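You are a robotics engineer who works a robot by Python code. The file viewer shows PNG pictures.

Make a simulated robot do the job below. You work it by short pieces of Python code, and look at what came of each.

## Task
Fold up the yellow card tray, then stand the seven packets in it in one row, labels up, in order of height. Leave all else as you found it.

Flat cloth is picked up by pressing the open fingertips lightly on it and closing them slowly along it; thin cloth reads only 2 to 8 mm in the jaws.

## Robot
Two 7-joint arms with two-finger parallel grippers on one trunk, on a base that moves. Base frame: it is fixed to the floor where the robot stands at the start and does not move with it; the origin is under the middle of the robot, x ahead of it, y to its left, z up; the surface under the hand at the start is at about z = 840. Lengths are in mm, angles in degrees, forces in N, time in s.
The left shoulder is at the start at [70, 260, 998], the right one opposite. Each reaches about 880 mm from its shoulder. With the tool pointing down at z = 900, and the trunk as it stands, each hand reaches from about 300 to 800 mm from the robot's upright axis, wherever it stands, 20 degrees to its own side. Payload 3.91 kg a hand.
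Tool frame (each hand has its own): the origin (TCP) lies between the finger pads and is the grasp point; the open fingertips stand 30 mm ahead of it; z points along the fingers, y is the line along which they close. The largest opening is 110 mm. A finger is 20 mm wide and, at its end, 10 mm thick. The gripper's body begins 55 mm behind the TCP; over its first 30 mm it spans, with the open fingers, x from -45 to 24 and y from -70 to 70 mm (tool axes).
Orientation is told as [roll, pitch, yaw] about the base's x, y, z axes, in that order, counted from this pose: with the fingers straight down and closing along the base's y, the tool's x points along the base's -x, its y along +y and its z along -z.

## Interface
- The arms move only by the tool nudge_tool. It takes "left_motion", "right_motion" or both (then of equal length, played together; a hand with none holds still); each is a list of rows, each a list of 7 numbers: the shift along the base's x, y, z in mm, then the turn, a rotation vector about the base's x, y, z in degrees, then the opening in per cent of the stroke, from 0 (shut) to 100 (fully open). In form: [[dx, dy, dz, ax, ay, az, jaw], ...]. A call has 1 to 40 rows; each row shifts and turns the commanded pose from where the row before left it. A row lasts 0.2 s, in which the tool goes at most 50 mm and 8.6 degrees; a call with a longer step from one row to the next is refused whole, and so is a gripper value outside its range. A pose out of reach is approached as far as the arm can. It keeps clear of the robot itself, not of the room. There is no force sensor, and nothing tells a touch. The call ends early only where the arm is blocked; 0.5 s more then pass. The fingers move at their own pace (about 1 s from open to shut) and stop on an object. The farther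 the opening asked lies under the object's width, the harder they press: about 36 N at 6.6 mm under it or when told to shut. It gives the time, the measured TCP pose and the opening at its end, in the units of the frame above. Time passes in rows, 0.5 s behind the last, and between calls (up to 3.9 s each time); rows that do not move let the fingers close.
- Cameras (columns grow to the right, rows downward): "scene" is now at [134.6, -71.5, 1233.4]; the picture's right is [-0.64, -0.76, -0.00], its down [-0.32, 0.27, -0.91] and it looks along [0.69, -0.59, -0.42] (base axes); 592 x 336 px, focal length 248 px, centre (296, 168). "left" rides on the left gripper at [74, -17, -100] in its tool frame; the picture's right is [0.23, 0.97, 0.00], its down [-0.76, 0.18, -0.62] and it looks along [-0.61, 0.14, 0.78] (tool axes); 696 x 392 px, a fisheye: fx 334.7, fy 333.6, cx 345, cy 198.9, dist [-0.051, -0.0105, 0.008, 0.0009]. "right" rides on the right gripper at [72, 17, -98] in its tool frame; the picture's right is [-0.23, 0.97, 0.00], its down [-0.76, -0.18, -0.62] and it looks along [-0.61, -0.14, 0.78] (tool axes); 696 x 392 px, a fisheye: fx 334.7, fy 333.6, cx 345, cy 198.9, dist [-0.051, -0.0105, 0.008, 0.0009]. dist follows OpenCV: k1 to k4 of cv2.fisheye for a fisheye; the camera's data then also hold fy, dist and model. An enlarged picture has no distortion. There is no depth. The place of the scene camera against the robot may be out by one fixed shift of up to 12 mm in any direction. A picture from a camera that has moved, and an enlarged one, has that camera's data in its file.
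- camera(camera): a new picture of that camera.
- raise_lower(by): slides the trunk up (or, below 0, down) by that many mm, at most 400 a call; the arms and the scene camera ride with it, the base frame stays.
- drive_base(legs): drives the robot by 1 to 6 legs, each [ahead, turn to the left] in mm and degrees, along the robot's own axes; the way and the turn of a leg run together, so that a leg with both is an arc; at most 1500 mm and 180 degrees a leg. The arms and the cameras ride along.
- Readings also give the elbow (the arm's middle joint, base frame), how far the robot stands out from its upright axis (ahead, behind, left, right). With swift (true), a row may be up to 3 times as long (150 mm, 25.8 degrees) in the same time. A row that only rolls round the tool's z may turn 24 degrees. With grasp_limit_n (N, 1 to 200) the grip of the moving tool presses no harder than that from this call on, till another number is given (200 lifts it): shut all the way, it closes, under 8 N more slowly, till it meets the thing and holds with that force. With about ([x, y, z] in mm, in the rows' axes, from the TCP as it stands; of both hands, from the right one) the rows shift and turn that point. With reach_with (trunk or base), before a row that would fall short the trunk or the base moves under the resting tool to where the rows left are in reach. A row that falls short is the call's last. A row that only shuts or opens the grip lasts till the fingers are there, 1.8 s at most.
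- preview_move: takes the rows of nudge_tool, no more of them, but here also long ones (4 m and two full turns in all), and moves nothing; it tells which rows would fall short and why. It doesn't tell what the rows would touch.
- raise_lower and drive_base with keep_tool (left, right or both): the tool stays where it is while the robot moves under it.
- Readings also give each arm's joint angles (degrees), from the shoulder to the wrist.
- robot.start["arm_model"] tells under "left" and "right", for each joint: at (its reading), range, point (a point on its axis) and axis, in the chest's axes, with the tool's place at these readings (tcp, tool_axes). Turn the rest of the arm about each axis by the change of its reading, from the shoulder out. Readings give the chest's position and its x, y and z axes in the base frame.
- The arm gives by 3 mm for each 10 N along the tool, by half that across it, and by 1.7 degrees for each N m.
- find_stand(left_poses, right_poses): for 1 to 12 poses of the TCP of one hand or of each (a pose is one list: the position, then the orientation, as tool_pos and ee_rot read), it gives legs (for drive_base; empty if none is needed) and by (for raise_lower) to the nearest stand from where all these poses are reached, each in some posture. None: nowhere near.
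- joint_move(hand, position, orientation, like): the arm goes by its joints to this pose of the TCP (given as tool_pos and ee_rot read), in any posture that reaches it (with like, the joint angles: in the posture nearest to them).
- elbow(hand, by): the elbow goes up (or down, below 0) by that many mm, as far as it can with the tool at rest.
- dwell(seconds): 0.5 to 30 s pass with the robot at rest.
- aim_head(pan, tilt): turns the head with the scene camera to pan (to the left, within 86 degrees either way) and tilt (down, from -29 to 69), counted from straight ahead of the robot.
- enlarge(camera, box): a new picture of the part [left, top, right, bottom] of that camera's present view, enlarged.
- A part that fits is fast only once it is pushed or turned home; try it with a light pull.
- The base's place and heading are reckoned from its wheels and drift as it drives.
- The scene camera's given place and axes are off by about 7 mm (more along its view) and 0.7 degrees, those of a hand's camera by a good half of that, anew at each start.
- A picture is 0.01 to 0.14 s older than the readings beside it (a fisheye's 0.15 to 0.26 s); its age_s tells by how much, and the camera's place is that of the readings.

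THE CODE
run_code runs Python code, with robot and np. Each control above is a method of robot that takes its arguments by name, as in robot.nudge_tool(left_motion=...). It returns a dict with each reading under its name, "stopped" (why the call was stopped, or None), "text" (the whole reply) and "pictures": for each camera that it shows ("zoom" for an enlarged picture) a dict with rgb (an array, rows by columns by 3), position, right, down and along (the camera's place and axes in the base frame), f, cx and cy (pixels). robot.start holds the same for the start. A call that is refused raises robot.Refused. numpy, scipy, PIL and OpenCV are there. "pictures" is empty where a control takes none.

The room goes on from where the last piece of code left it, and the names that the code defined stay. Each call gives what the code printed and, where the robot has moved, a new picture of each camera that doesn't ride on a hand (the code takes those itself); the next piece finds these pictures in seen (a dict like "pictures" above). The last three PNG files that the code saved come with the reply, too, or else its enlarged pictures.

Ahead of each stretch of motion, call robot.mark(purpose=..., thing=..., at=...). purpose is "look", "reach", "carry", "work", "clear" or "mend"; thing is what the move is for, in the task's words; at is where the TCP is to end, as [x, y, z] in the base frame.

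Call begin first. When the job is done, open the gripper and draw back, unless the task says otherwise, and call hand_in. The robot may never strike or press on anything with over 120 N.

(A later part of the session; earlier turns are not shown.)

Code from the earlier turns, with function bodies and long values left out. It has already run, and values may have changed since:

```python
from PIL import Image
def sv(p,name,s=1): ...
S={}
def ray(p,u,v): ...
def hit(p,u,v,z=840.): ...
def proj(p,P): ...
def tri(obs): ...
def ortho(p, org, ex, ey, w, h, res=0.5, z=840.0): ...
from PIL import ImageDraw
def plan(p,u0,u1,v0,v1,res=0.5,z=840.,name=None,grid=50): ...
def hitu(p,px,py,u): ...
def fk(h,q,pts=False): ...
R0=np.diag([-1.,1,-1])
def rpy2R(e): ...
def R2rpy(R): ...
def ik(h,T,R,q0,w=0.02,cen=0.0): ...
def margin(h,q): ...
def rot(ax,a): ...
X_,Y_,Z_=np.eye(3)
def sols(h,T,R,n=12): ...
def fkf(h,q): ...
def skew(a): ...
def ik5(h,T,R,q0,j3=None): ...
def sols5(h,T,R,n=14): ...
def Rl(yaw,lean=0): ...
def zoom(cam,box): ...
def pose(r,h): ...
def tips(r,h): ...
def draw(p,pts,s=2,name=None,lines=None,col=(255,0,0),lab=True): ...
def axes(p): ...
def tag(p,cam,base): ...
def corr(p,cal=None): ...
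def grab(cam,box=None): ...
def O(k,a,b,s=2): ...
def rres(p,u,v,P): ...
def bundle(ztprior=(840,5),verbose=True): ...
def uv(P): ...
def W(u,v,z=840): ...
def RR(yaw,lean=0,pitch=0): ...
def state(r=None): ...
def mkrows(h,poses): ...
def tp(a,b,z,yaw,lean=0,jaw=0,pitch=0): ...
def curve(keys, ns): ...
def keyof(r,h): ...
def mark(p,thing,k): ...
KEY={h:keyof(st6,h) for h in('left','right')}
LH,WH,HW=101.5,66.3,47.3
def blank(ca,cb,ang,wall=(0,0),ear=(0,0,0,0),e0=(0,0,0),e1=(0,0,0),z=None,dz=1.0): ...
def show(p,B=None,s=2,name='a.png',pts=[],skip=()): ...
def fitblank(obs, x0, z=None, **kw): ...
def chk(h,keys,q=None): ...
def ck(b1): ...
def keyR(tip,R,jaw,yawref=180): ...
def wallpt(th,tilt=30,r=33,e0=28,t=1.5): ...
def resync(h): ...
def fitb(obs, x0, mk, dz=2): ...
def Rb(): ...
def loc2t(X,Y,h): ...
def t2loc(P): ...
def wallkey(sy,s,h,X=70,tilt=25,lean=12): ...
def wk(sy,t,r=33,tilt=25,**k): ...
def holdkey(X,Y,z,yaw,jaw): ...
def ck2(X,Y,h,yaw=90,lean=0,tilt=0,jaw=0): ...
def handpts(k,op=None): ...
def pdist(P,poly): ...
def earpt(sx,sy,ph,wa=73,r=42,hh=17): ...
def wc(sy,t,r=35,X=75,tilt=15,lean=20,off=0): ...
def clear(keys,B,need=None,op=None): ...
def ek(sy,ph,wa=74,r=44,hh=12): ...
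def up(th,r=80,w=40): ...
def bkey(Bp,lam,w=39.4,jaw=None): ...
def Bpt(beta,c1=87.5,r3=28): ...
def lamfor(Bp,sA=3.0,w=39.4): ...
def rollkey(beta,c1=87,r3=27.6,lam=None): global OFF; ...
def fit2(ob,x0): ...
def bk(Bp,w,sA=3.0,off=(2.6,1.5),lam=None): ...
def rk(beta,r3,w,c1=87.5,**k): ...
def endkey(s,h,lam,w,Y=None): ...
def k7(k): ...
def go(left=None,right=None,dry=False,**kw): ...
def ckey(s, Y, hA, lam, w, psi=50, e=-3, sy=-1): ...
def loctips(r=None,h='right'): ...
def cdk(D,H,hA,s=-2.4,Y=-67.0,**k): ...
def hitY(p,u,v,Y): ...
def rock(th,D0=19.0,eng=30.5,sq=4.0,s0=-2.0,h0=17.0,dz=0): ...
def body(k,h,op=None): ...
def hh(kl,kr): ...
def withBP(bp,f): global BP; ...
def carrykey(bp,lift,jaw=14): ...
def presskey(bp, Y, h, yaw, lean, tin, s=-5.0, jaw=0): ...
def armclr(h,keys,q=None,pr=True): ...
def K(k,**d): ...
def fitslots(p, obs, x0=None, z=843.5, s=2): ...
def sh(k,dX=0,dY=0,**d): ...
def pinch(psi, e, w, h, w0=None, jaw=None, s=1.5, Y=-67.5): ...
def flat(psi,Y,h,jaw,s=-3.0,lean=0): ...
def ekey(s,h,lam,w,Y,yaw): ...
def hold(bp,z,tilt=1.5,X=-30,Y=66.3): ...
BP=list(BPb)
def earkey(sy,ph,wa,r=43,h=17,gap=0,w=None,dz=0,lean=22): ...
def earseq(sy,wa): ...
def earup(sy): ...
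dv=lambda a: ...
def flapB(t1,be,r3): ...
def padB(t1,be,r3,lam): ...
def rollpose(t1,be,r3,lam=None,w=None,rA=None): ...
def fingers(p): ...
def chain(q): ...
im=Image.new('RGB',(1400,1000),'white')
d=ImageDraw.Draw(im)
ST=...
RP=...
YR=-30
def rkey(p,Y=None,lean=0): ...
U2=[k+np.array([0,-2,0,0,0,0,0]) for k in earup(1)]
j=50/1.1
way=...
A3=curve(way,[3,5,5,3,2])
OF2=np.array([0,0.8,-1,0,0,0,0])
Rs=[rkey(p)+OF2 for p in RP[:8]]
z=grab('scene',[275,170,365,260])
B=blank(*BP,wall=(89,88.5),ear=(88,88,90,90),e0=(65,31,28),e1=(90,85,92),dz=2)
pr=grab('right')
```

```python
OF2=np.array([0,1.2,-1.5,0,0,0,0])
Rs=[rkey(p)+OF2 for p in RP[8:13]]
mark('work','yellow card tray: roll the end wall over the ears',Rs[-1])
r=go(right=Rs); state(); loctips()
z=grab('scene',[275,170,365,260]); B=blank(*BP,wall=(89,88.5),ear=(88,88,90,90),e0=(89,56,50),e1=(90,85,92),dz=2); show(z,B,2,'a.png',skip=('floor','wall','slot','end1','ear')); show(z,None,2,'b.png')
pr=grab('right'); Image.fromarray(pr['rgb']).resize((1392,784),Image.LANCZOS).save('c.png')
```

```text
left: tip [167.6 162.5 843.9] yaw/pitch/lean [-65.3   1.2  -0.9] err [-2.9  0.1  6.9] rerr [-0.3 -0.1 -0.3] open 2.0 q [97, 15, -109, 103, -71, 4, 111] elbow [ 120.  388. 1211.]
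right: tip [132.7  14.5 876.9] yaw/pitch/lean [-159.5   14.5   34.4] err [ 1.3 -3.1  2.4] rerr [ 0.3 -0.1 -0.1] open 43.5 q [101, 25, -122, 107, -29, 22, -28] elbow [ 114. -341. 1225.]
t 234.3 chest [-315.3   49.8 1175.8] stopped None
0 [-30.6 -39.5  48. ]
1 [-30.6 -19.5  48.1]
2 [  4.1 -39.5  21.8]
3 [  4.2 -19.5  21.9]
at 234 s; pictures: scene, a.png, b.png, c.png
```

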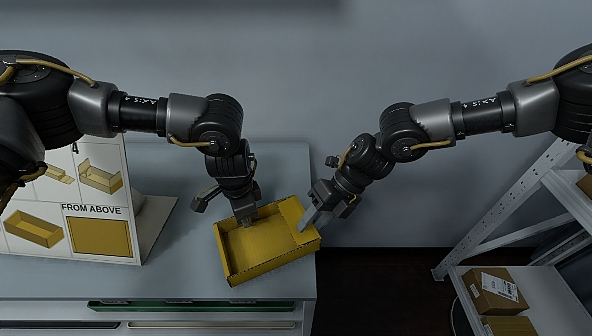

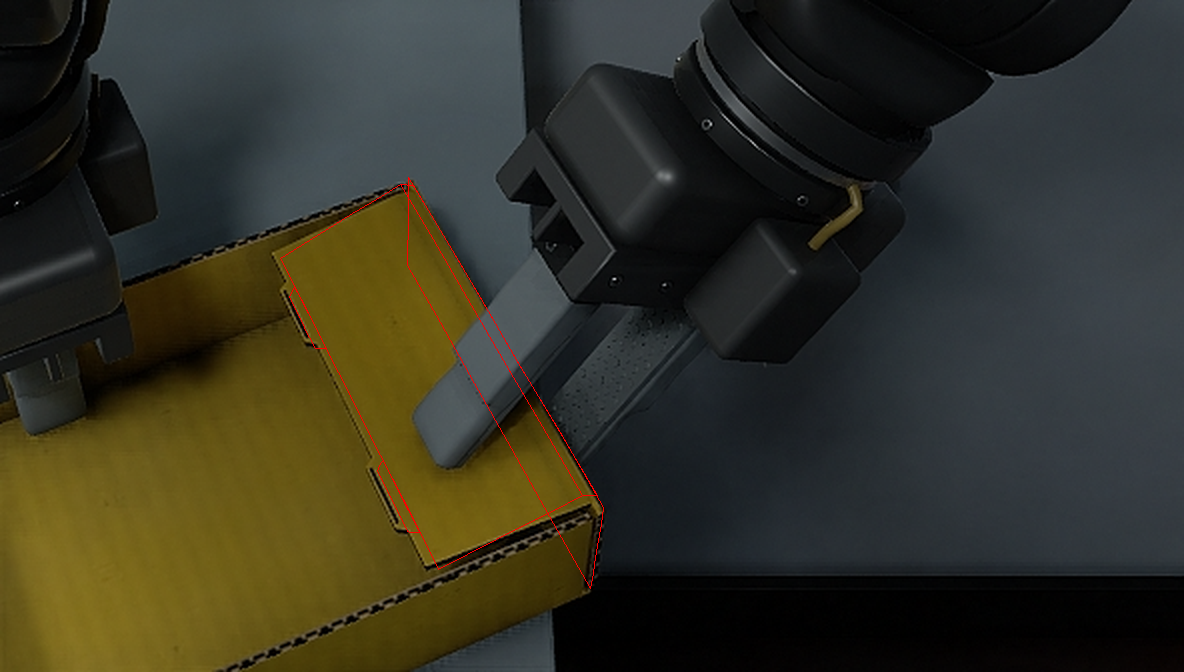

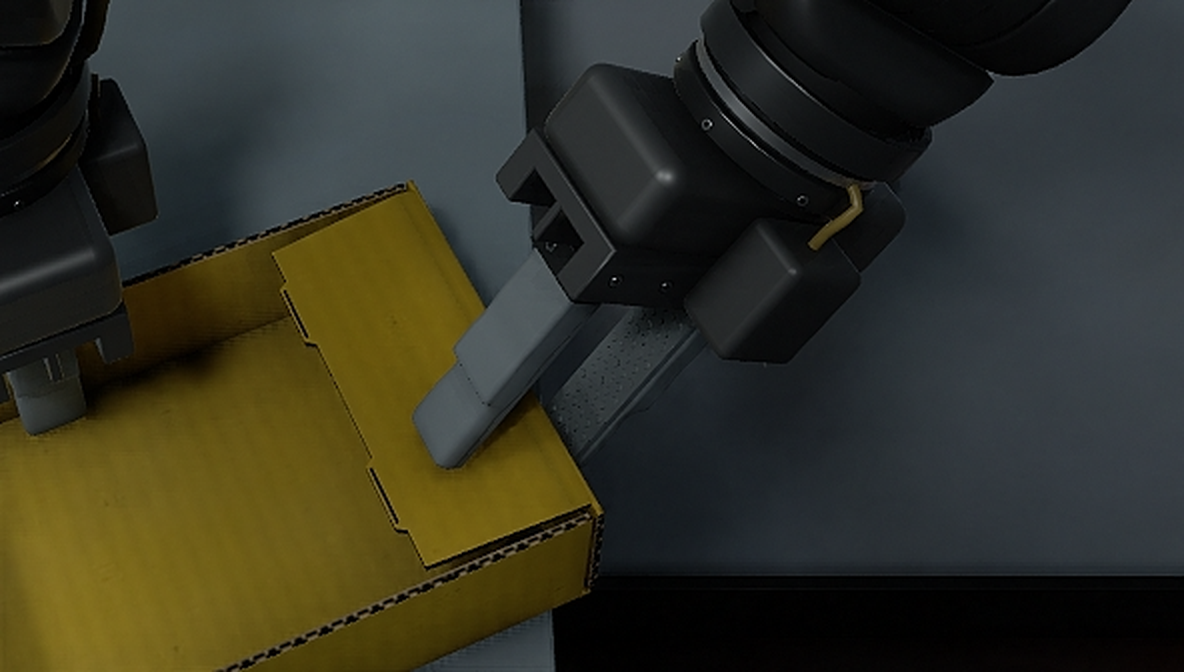

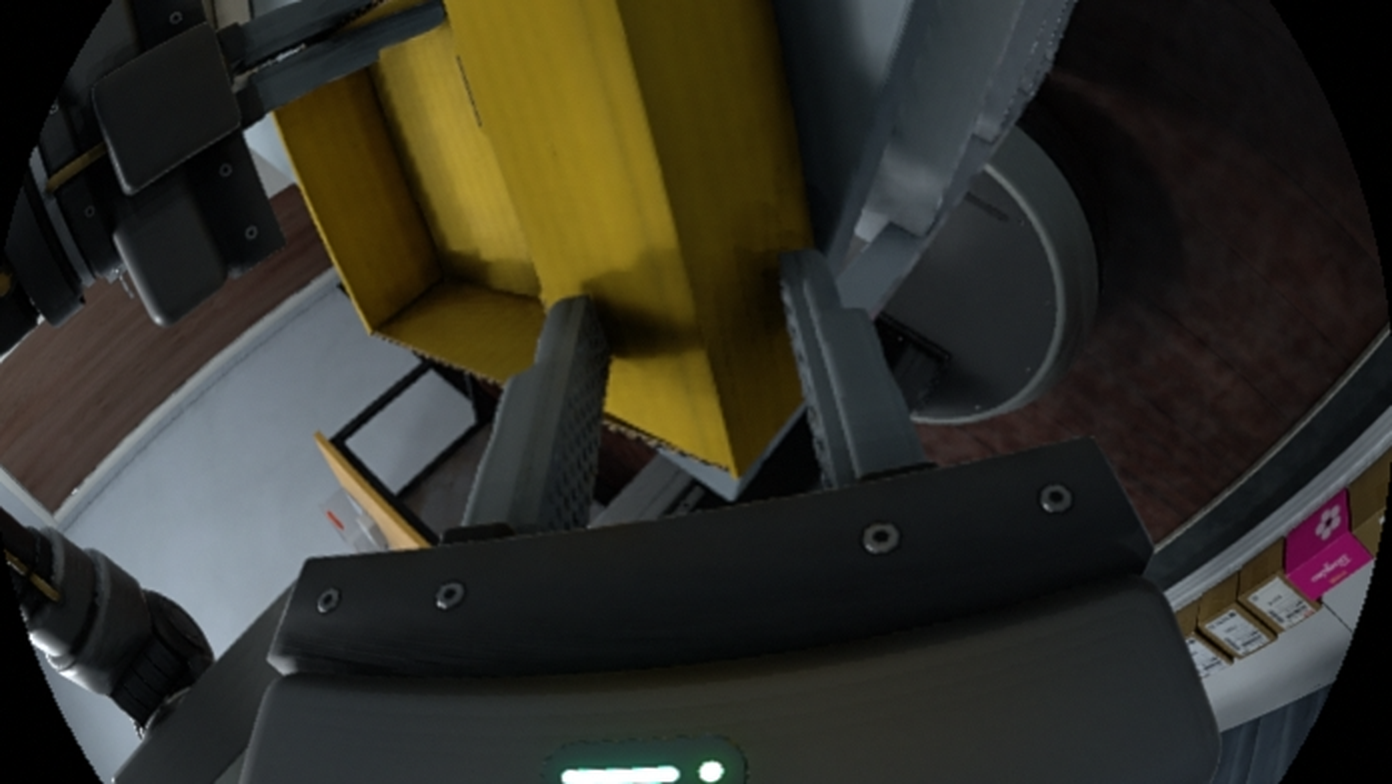

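```python
OF2=np.array([-0.6,2.5,-1.5,0,0,0,0])
Rs=[rkey(p)+OF2 for p in RP[13:16]]
r=go(right=Rs); state(); loctips()
z=grab('scene',[275,170,365,260]); B=blank(*BP,wall=(89,88.5),ear=(88,88,90,90),e0=(89,110,30),e1=(90,85,92),dz=2); show(z,B,2,'a.png',skip=('floor','wall','slot','end1','ear')); show(z,None,2,'b.png')
pr=grab('right'); Image.fromarray(pr['rgb']).resize((1392,784),Image.LANCZOS).save('c.png')
```

```text
left: tip [167.7 162.6 843.9] yaw/pitch/lean [-65.3   1.2  -0.9] err [-2.8  0.1  6.9] rerr [-0.3 -0.1 -0.3] open 2.0 q [97, 15, -109, 103, -71, 4, 111] elbow [ 122.  385. 1211.]
right: tip [133.9  15.1 866.2] yaw/pitch/lean [-156.4    7.7   17.2] err [ 1.5 -0.2  3.7] rerr [ 0.1 -0.1 -0.3] open 28.6 q [107, 14, -124, 109, -40, 13, -19] elbow [ 122. -271. 1267.]
t 235.4 chest [-315.3   51.6 1175.3] stopped None
0 [-26.8 -38.1  28.8]
1 [-26.7 -18.1  28.8]
2 [  0.3 -38.2  19.6]
3 [  0.4 -18.2  19.6]
at 236 s; pictures: scene, a.png, b.png, c.png
```

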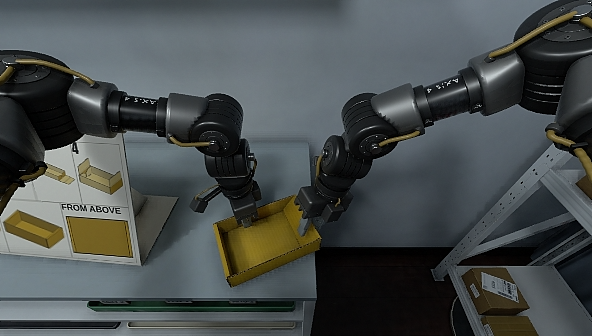

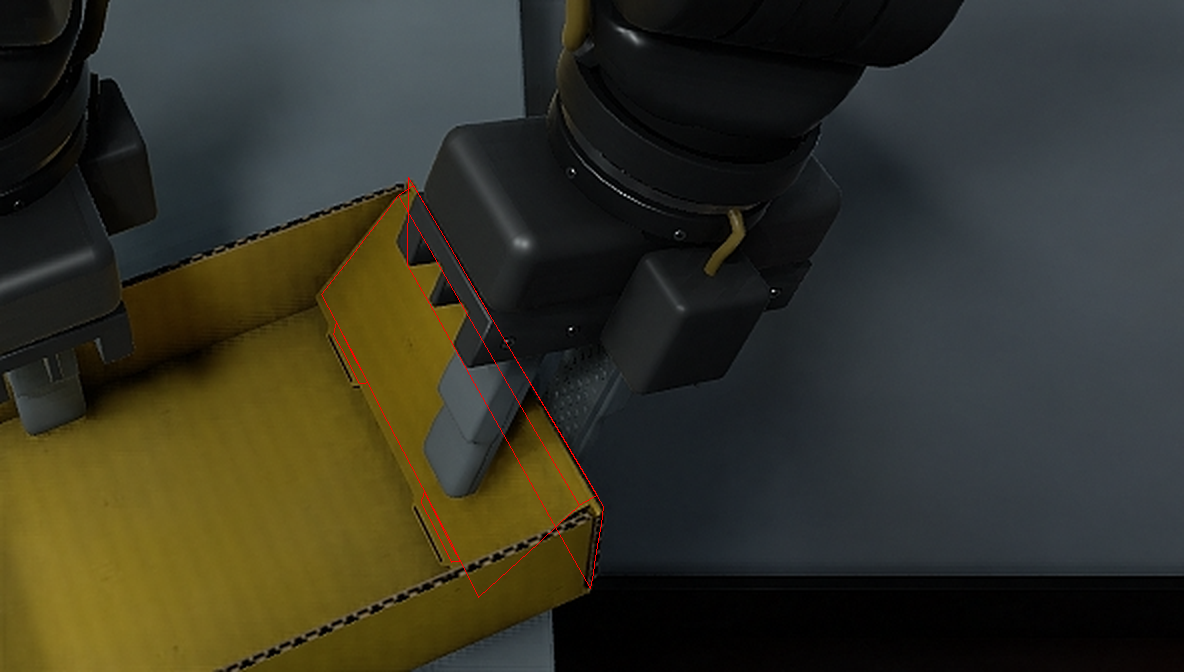

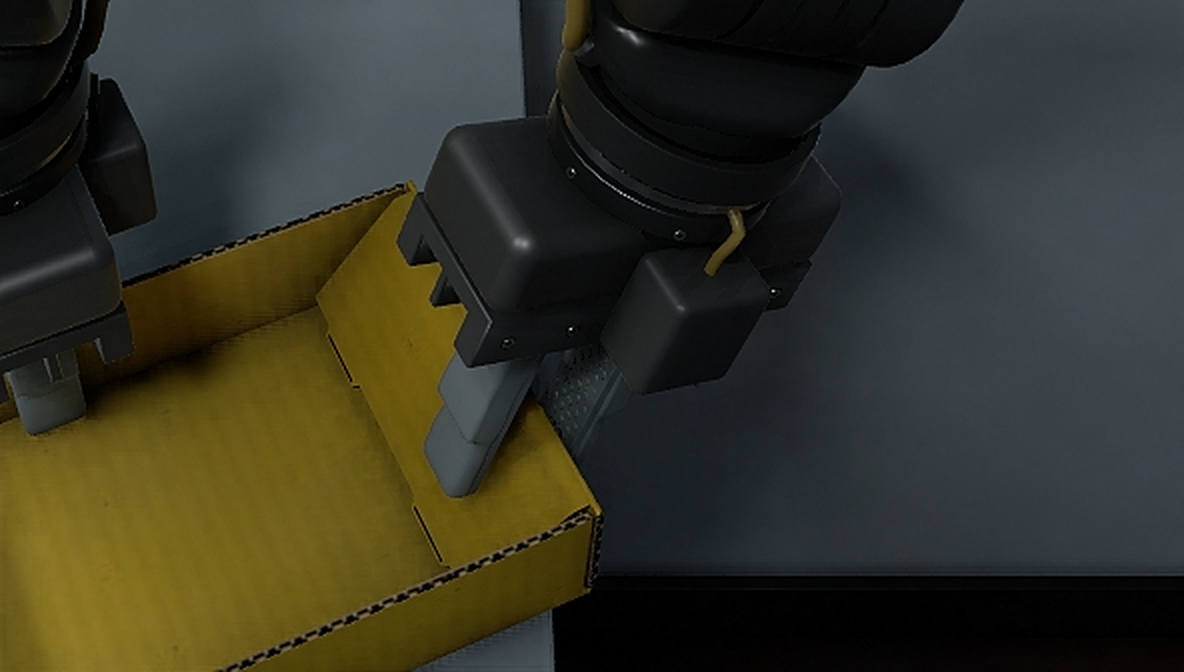

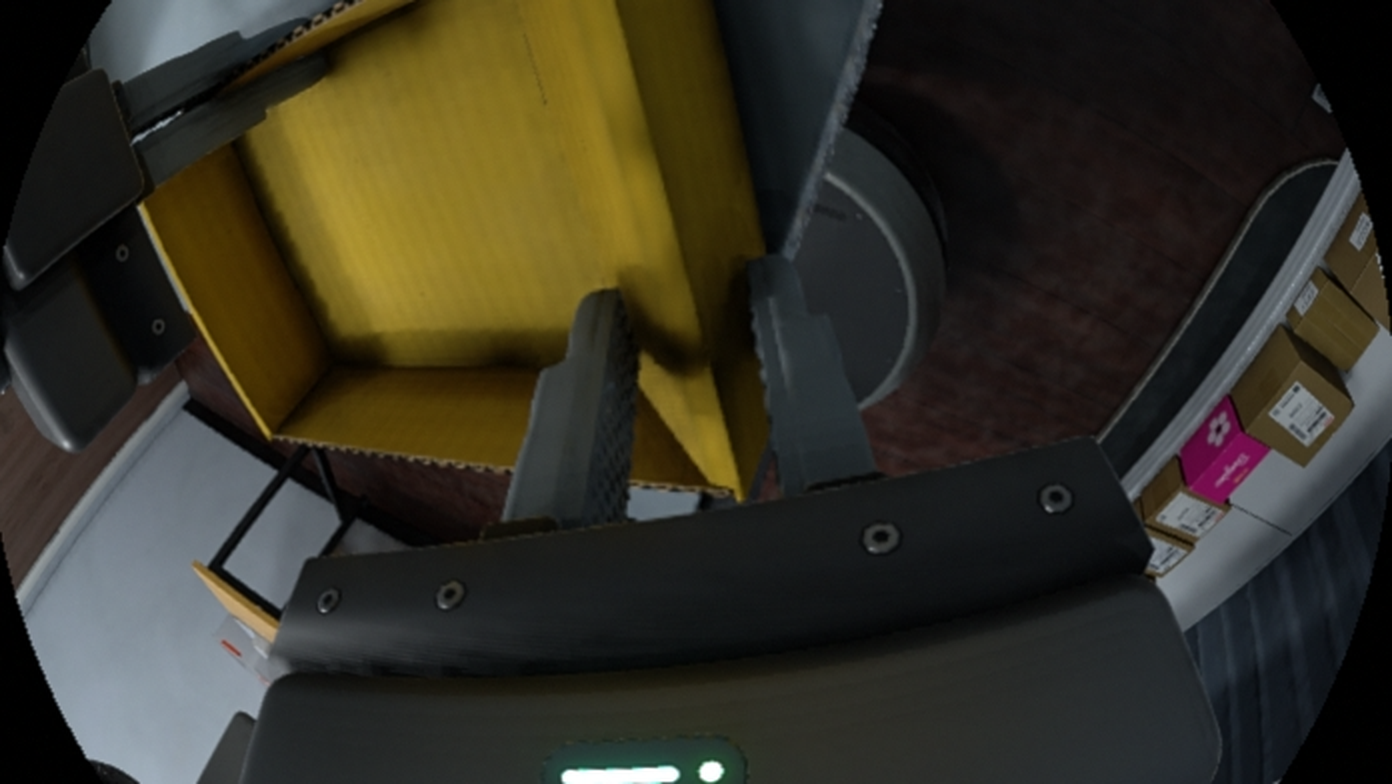

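```python
OF2=np.array([-0.6,1.5,-2,0,0,0,0])
Rs=[rkey(np.array(p))+OF2 for p in([1.8,16,12.5,23.6],[1.8,14.5,6.7,19.6],[1.8,13,1.5,16.2],[1.8,12,0,12.8])]
r=go(right=Rs); state(); loctips()
z=grab('scene',[275,180,345,260]); show(z,None,2,'b.png')
pr=grab('right'); Image.fromarray(pr['rgb']).resize((1392,784),Image.LANCZOS).save('c.png')
```

```text
left: tip [167.6 162.5 843.8] yaw/pitch/lean [-65.3   1.2  -0.9] err [-2.9  0.1  6.8] rerr [-0.3 -0.1 -0.3] open 2.0 q [97, 14, -110, 102, -70, 4, 111] elbow [ 122.  385. 1211.]
right: tip [134.7  11.5 861.2] yaw/pitch/lean [-155.3    0.7    1.3] err [-0.1  2.9  9.2] rerr [ 1.3  0.7 -0.3] open 20.2 q [111, 1, -126, 109, -49, 10, -10] elbow [ 122. -186. 1296.]
t 236.9 chest [-317.    50.7 1178.3] stopped None
0 [-19.8 -38.8  19.5]
1 [-19.7 -18.8  19.5]
2 [  0.4 -38.9  19. ]
3 [  0.5 -18.9  18.9]
at 237 s; pictures: scene, b.png, c.png
```

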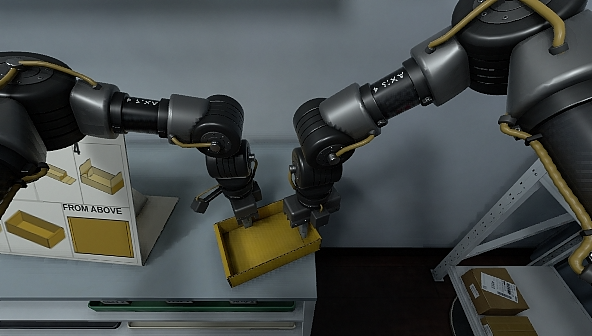

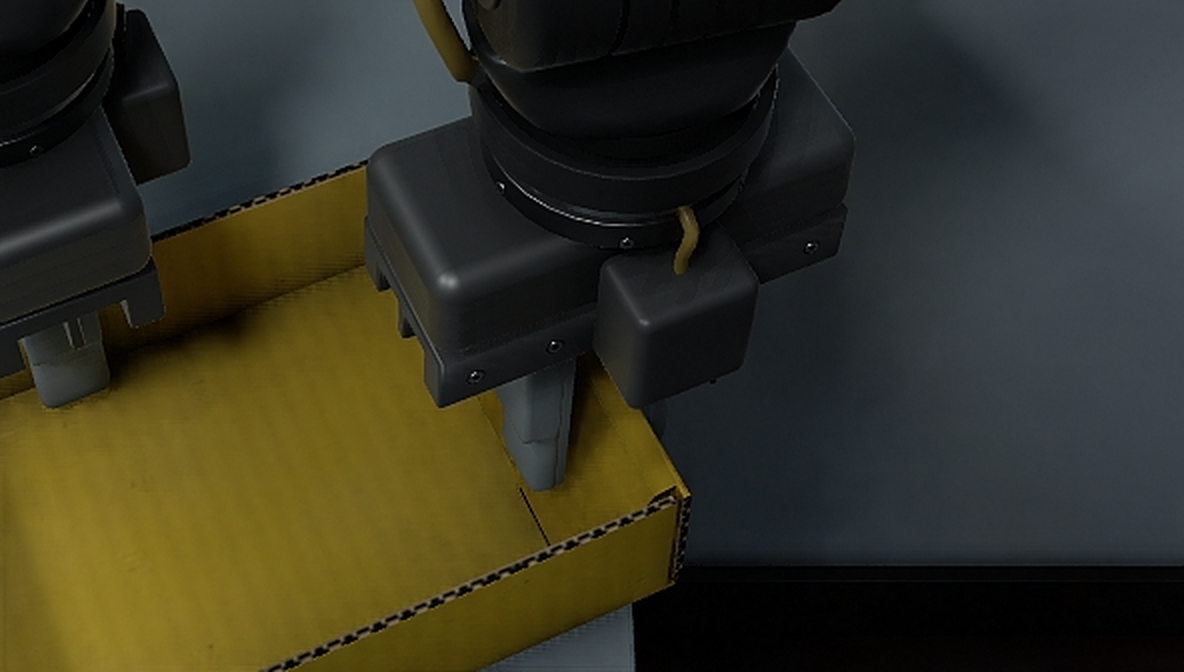

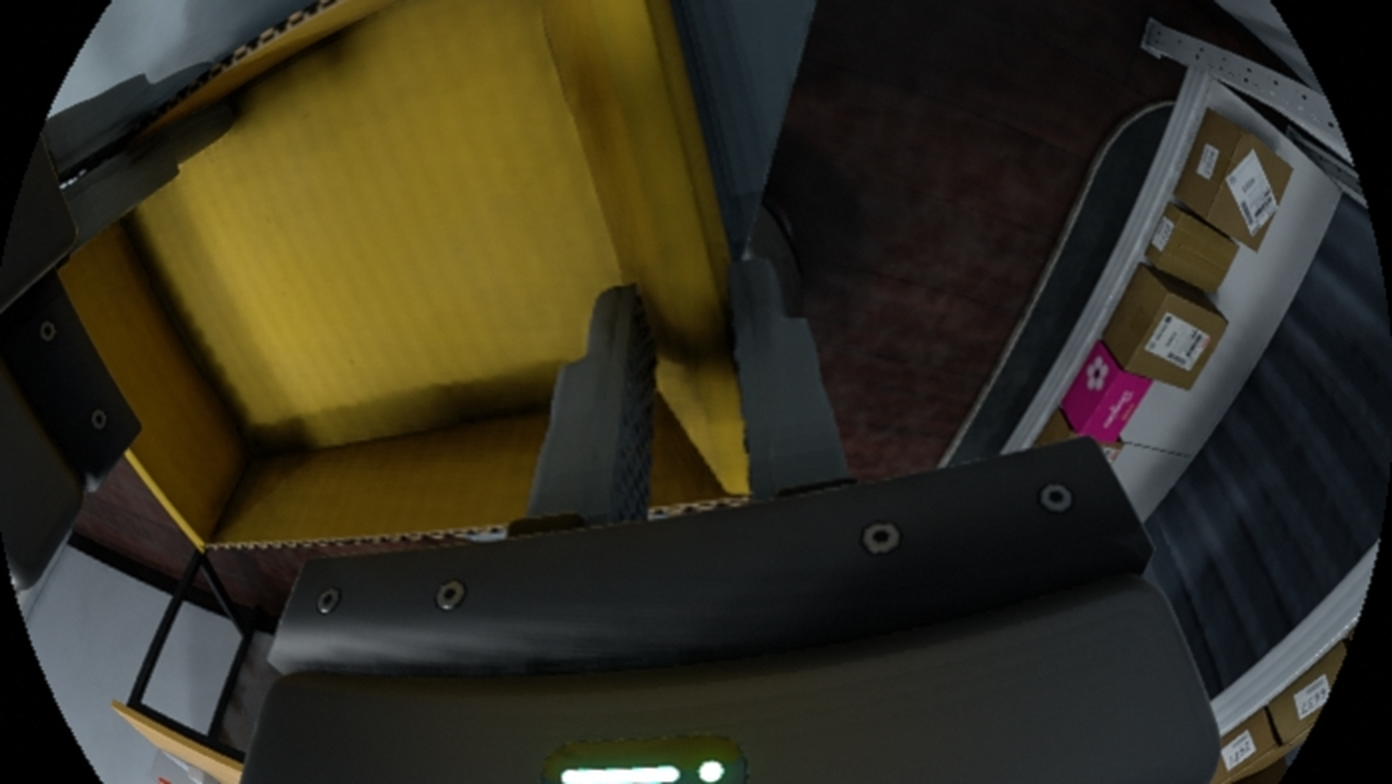

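```python
Rs=[rkey(np.array(p))+OF2 for p in([1.2,16,2,12.8],[1.2,19.5,5,12.8],[1.6,20.5,6,12.8],[1.8,20.5,6,12.8])]
r=go(right=Rs); state(); loctips()
z=grab('scene',[275,180,345,260]); show(z,None,2,'b.png')
pr=grab('right'); Image.fromarray(pr['rgb']).resize((1392,784),Image.LANCZOS).save('c.png')
```

```text
left: tip [167.6 162.2 843.8] yaw/pitch/lean [-65.2   1.2  -0.9] err [-2.9 -0.3  6.8] rerr [-0.3 -0.1 -0.2] open 2.0 q [97, 15, -110, 103, -70, 4, 111] elbow [ 124.  386. 1213.]
right: tip [137.    7.  861.6] yaw/pitch/lean [-155.4    2.5    5.6] err [ 1.7 -1.   0.4] rerr [ 0.1 -0.  -0.3] open 15.0 q [110, 6, -125, 109, -47, 10, -13] elbow [ 122. -217. 1292.]
t 238.2 chest [-315.    51.  1177.2] stopped None
0 [-12.1 -38.7  20.3]
1 [-12.  -18.7  20.4]
2 [  2.8 -38.8  18.8]
3 [  2.9 -18.8  18.8]
at 238 s; pictures: scene, b.png, c.png
```

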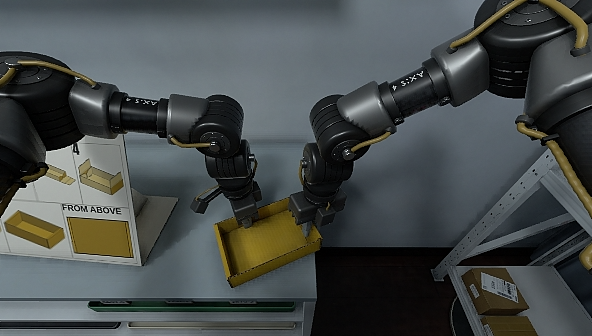

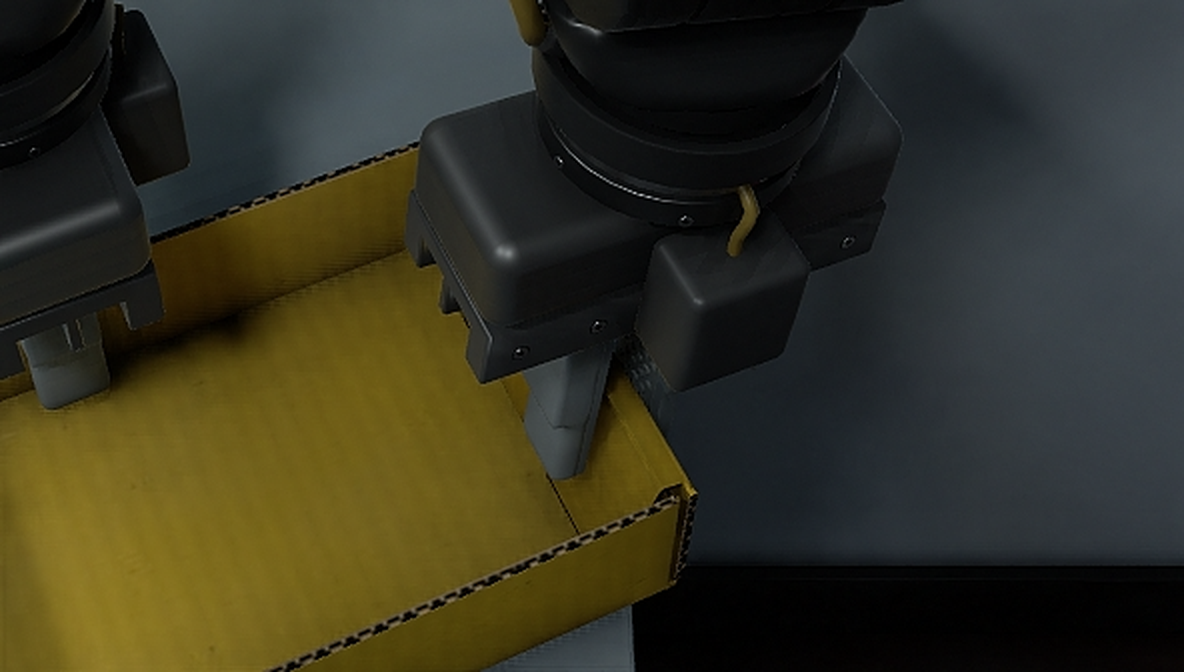

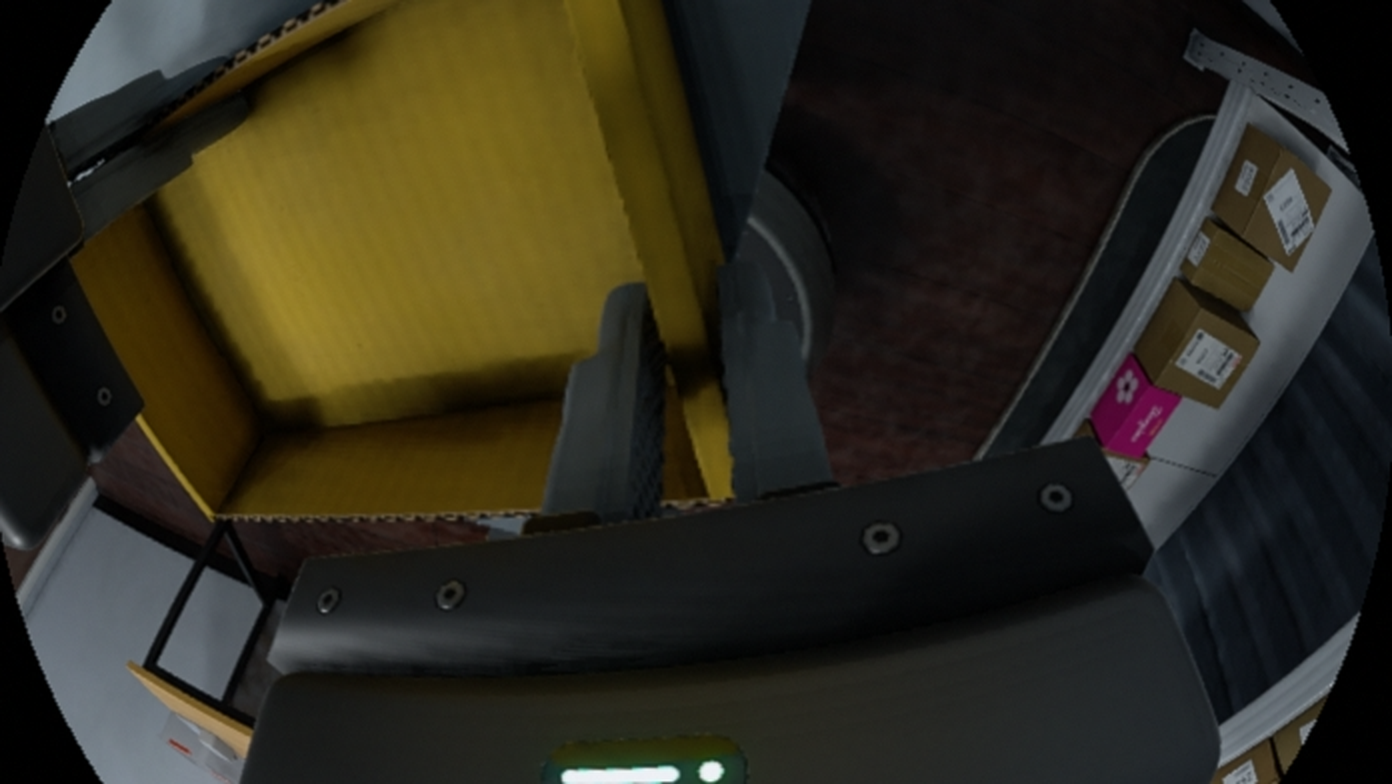

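```python
def cen(s,h,lam,w,Y=None,lean=0):
    return keyR(loc2t(LH+s,YR if Y is None else Y,h),Rb()@rot(Y_,-lean)@rot(X_,lam)@rot(Z_,180)@R0,w/1.1,180+BP[2])+OF2
Rs=[cen(-4.4,21,4,9.6),cen(-4,21,2,9.6),cen(-3.6,20.5,0,6.3),cen(-3.5,20,0,6.3)]
mark('work','yellow card tray: press the inner wall out against the ears',Rs[-1])
r=go(right=Rs); state(); loctips(); print(r['text'][:100])
z=grab('scene',[285,205,335,255]); show(z,None,2,'b.png')
pr=grab('right'); Image.fromarray(pr['rgb']).resize((1392,784),Image.LANCZOS).save('c.png')
```

```text
left: tip [167.6 162.2 843.8] yaw/pitch/lean [-65.2   1.2  -0.9] err [-2.9 -0.3  6.8] rerr [-0.3 -0.1 -0.2] open 2.0 q [97, 15, -110, 103, -70, 4, 111] elbow [ 124.  386. 1213.]
right: tip [137.1   5.4 862.8] yaw/pitch/lean [-155.3   -0.1   -0. ] err [ 1.3 -1.5  2.8] rerr [-0.  -0.1 -0.3] open 8.7 q [111, 1, -126, 109, -50, 10, -10] elbow [ 118. -187. 1299.]
t 239.5 chest [-315.1   50.7 1177.3] stopped None
0 [ -7.5 -39.3  20.8]
1 [ -7.4 -19.3  20.8]
2 [  1.2 -39.4  20.8]
3 [  1.3 -19.4  20.8]
time_s: 239.5
left_tool_pos: [539.9, -628.6, 873.8]
left_ee_rot: [-1.5, -0.3, -83.6]
left_opening: 2
at 239 s; pictures: scene, b.png, c.png
```

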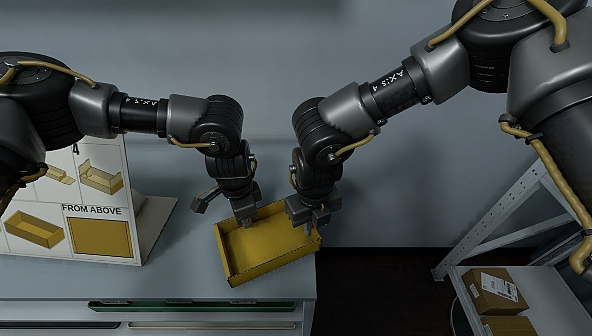

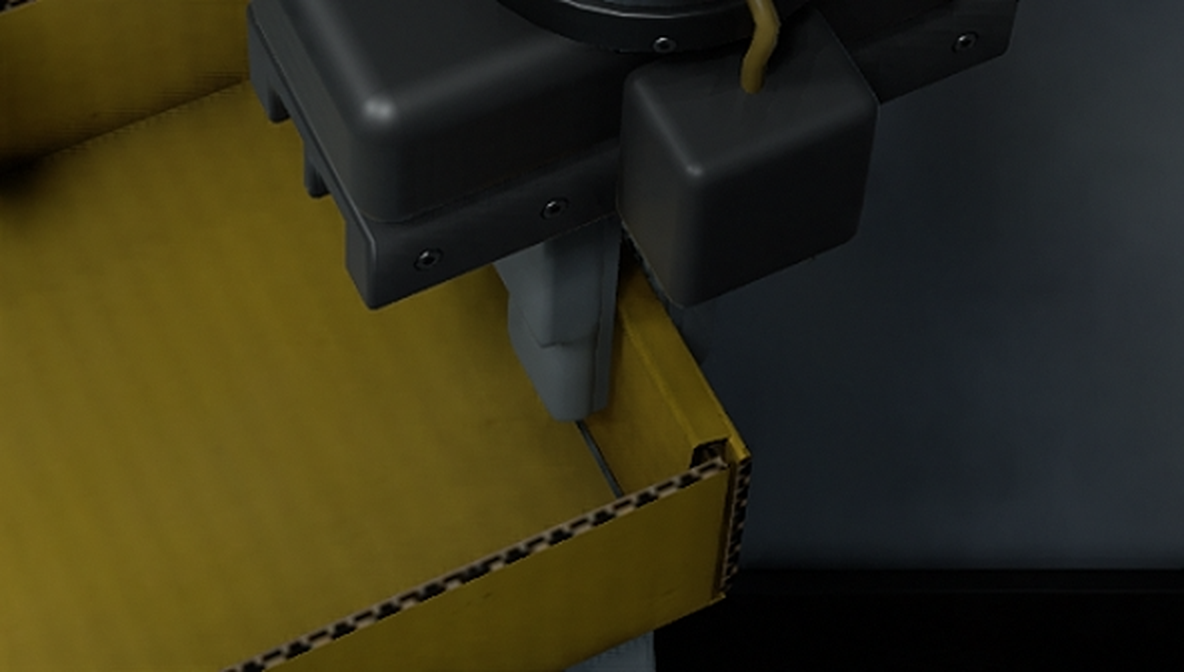

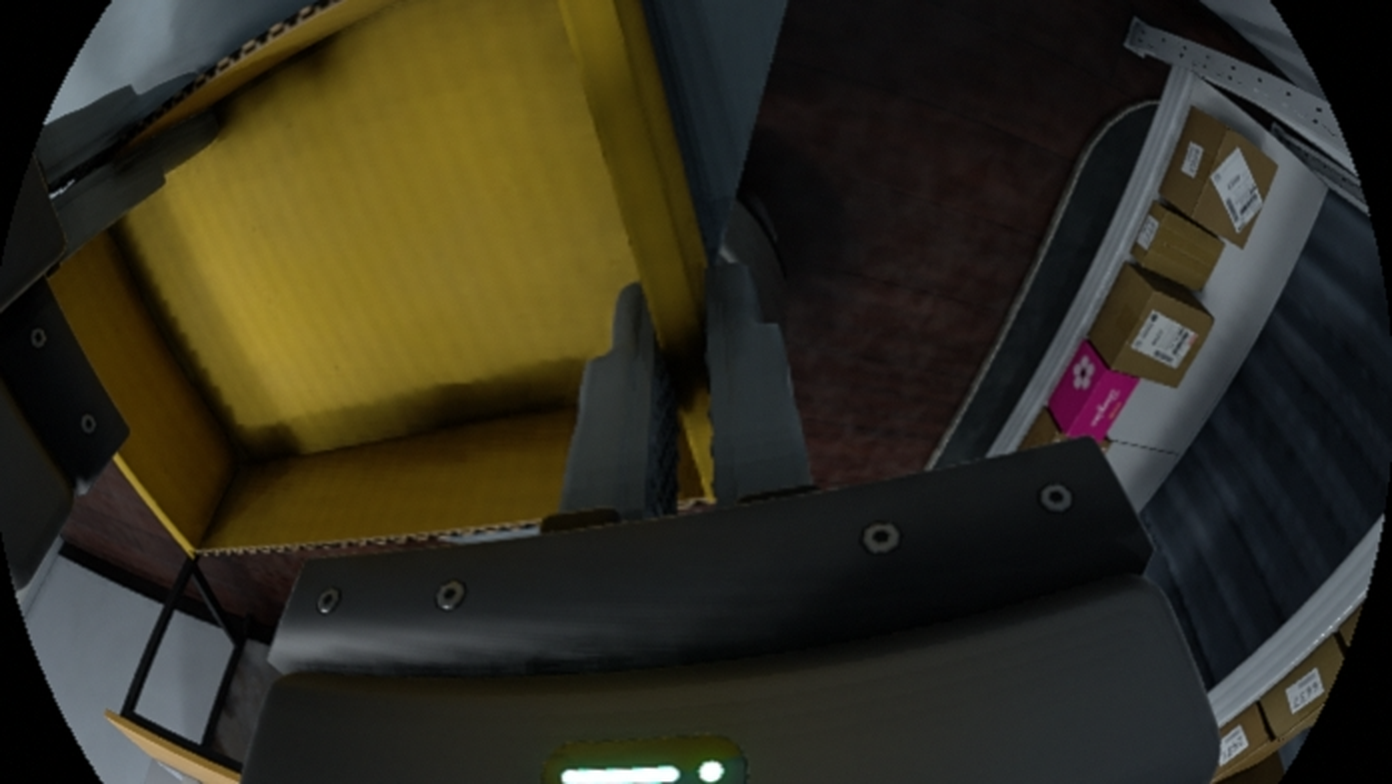

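```python
kl=KEY['left'].copy()
R1=[cen(-3.5,19,0,9.4,-30,5),cen(-3.5,17,0,9.4,-31,11),cen(-3.5,15,0,9.4,-32,16),cen(-3.5,13.5,0,9.4,-33,21)]
hov=presskey(BP,38,62,176,30,6,s=-8)
l1=K(kl,z=843); l2=K(kl,z=846,jaw=20,da=-1)
L1=[kl,kl,kl,l1,K(l2,z=844),l2]
L2=curve([l2,K(l2,z=903),np.array([hov[0]+5,hov[1]+55,925,245,-8,0,12]),hov],[3,6,7])
Ls=L1+L2; Rs=R1+[R1[-1]]*(len(Ls)-4)
B=blank(*BP,wall=(89,88.5),ear=(90,90,90,90),e0=(90,75,105),e1=(90,85,92),dz=2)
d=[round(hh(a,b)) for a,b in zip(Ls,Rs)]; print(d,hov.round()); clear(L2,B,need=5); assert min(d)>20
mark('reach','yellow card tray: top of the second end',Ls[-1])
r=go(left=Ls,right=Rs); state(); loctips(); loctips(h='left')
z1=grab('left',[310,0,420,150]); Image.fromarray(z1['rgb']).save('a.png')
z=grab('scene',[255,180,345,255]); show(z,None,2,'b.png')
```

```text
[41, 45, 49, 53, 53, 52, 54, 63, 68, 67, 67, 65, 56, 49, 43, 40, 36, 34, 32, 29, 26, 23] [188.  35. 909. 207. -19.   0.  24.]
wall1:10 wall1:10 wall1:16 wall1:21 wall1:25 wall1:29 wall1:31 wall1:32 wall1:32 wall1:31 wall1:31 wall1:30 end02:26 end01:21 end01:17 end01:11
left: tip [186.6  36.3 907.6] yaw/pitch/lean [-152.9   24.4  -19.5] err [-1.1  1.  -1.4] rerr [0.1 0.5 0.2] open 0.2 q [103, 1, -119, 74, -51, 48, 14] elbow [ 126.  298. 1248.]
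right: tip [132.9   5.1 854.4] yaw/pitch/lean [-153.4  -18.5    9.5] err [ 0.1 -0.8  1. ] rerr [0.3 0.5 0.1] open 9.9 q [110, 2, -128, 126, -49, -24, 1] elbow [ 122. -197. 1291.]
t 245.7 chest [-313.    51.7 1180.4] stopped None
0 [ -9.6 -42.6   8.9]
1 [ -9.5 -23.9  16. ]
2 [  0.3 -42.6   8.9]
3 [  0.4 -23.9  15.9]
0 [-10.9  19.9  70.6]
1 [-9.6 37.2 60.6]
2 [-10.7  19.9  70.6]
3 [-9.4 37.2 60.7]
at 246 s; pictures: scene, a.png, b.png
```

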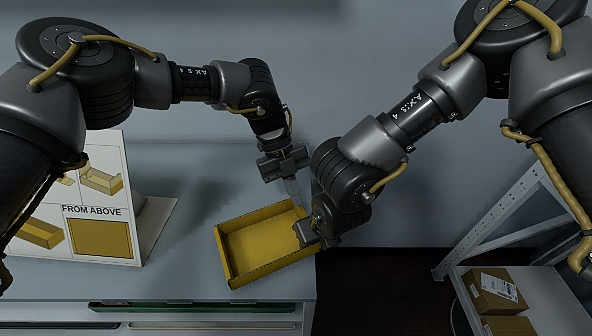

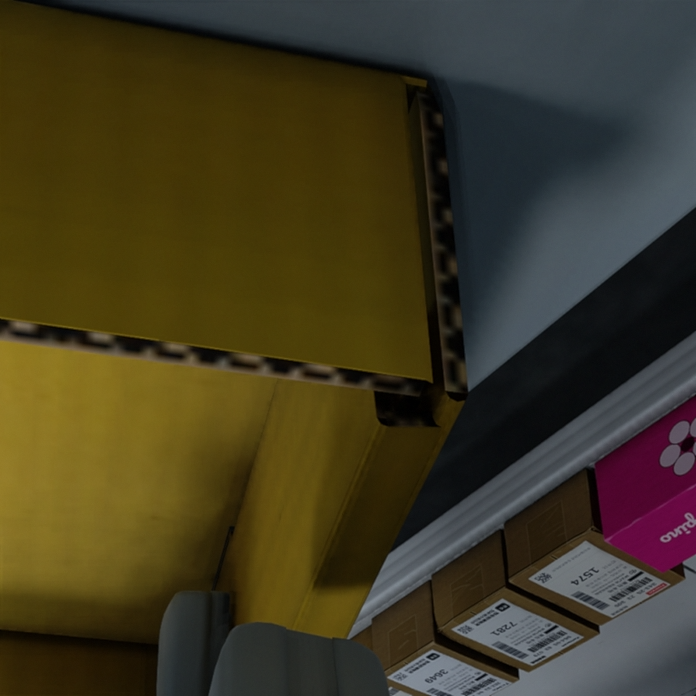

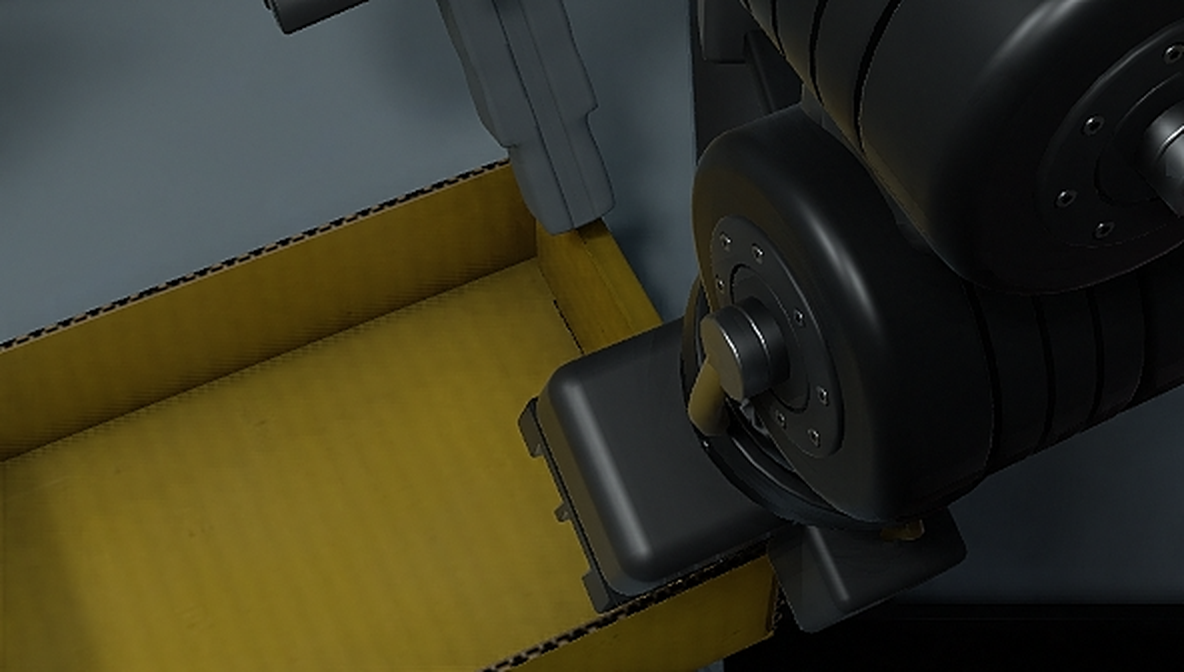

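```python
Ls=[presskey(BP,38,h,176,30,6,s=-7) for h in(56,51,46,42,40,40,40)]
kr=KEY['right'].copy(); ko=K(kr,jaw=17/1.1)
Rs=[kr]*4+[ko]*3
mark('work','yellow card tray: press the top of the second end down',Ls[-1])
r=go(left=Ls,right=Rs); state(); loctips(h='left'); print(r['text'][:60])
z1=grab('left',[310,0,420,150]); Image.fromarray(z1['rgb']).save('a.png')
z=grab('scene',[275,195,320,230]); show(z,None,2,'b.png')
```

```text
left: tip [189.   35.8 893.9] yaw/pitch/lean [-153.1   24.1  -19.9] err [0.8 1.6 6.8] rerr [-0.4  0.2  0.1] open 0.2 q [101, 1, -120, 73, -50, 48, 13] elbow [ 127.  297. 1239.]
right: tip [133.6   3.6 855.6] yaw/pitch/lean [-153.7  -18.7    9.1] err [ 0.7 -2.1  2.2] rerr [-0.   0.3 -0.1] open 17.0 q [110, 3, -128, 126, -49, -24, 1] elbow [ 122. -197. 1291.]
t 247.8 chest [-315.6   52.3 1179.1] stopped None
0 [-9.5 21.9 56.8]
1 [-8.1 39.2 46.9]
2 [-9.3 21.9 56.8]
3 [-7.9 39.2 46.9]
time_s: 247.8
left_tool_pos: [534.1, -750.6, 919.6]
left_ee_
at 248 s; pictures: scene, a.png, b.png
```

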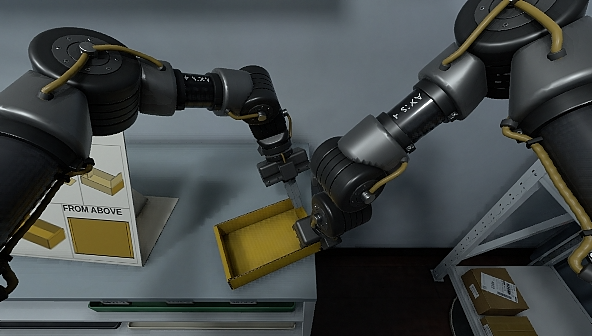

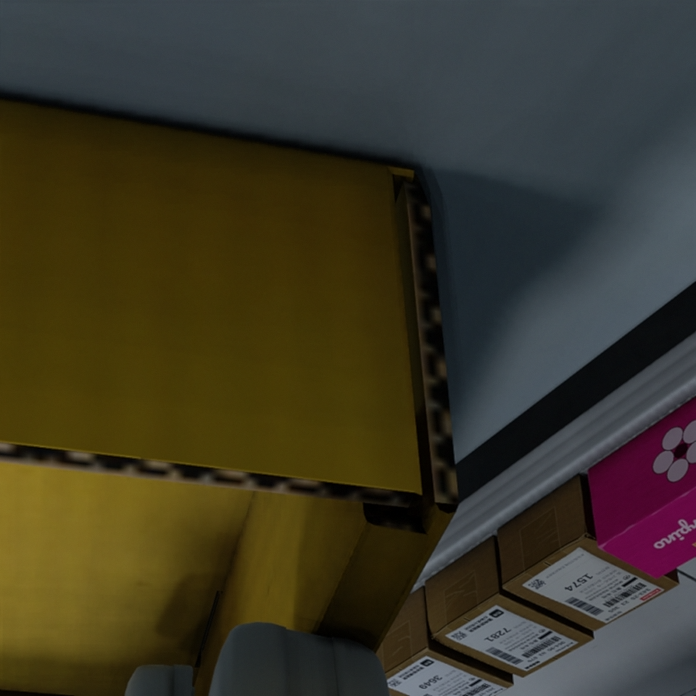

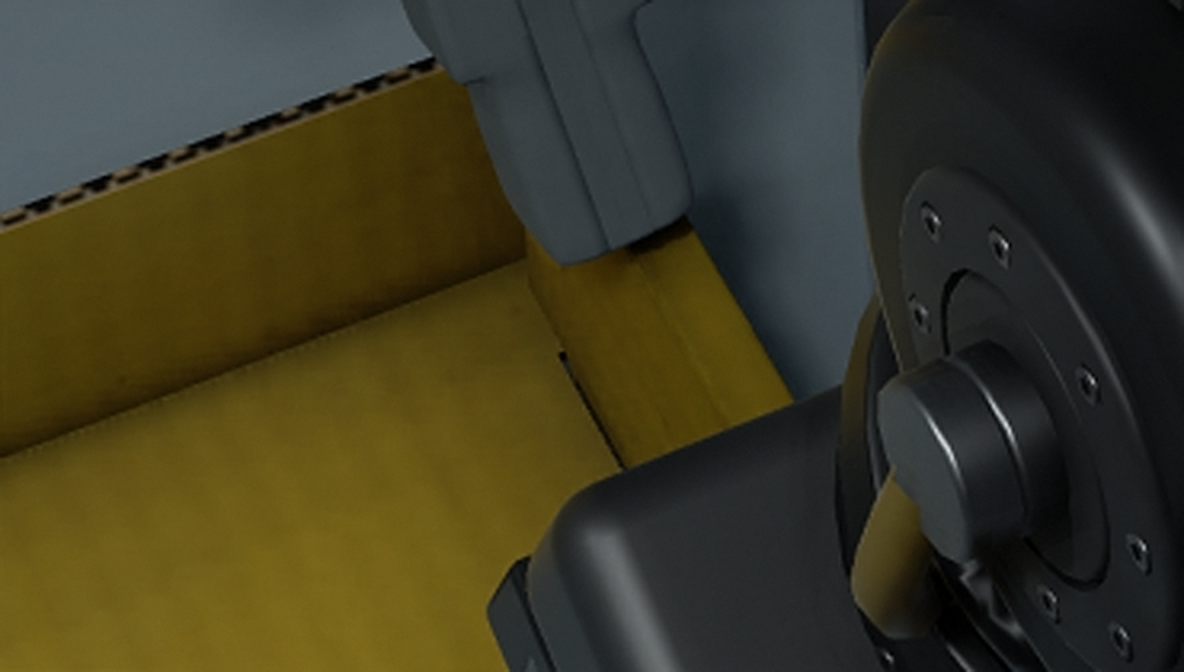

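```python
z=grab('scene',[205,220,255,295]); show(z,None,2,'a.png')
z=grab('scene',[218,268,246,292]); show(z,None,2,'b.png')
am=robot.start['arm_model']['left']; print(am if len(str(am))<2500 else str(am)[:2500]); print(uv(np.zeros(3)))
```

```text
{'at': [151.28, -14.21, -145.43, 69.95, -26.1, 77.46, -168.87], 'range': [[-66.0, 170.0], [-23.0, 147.0], [-147.0, 147.0], [2.0, 144.0], [-84.0, 84.0], [-115.0, 115.0], [-172.0, 172.0]], 'point': [[69.9, 188.0, 0.0], [69.9, 260.4, 0.0], [122.7, 232.5, 96.5], [266.4, 150.5, 305.7], [452.9, 9.8, 290.8], [527.2, -4.9, 274.0], [527.2, -4.9, 219.0]], 'axis': [[0.0, -1.0, 0.0002], [-0.8771, 0.0001, 0.4804], [-0.4657, 0.2452, -0.8503], [0.5948, 0.7982, -0.0956], [-0.2128, 0.0417, -0.9762], [0.1932, 0.9812, -0.0002], [-0.0003, 0.0002, 1.0]], 'slides': [False, False, False, False, False, False, False], 'tcp': [527.2, -4.9, 84.0], 'tool_axes': [[-1.0, 0.0001, -0.0003], [0.0001, 1.0, -0.0002], [0.0003, -0.0002, -1.0]]}
[-542.6  588.5    0. ]
at 248 s; pictures: a.png, b.png
```

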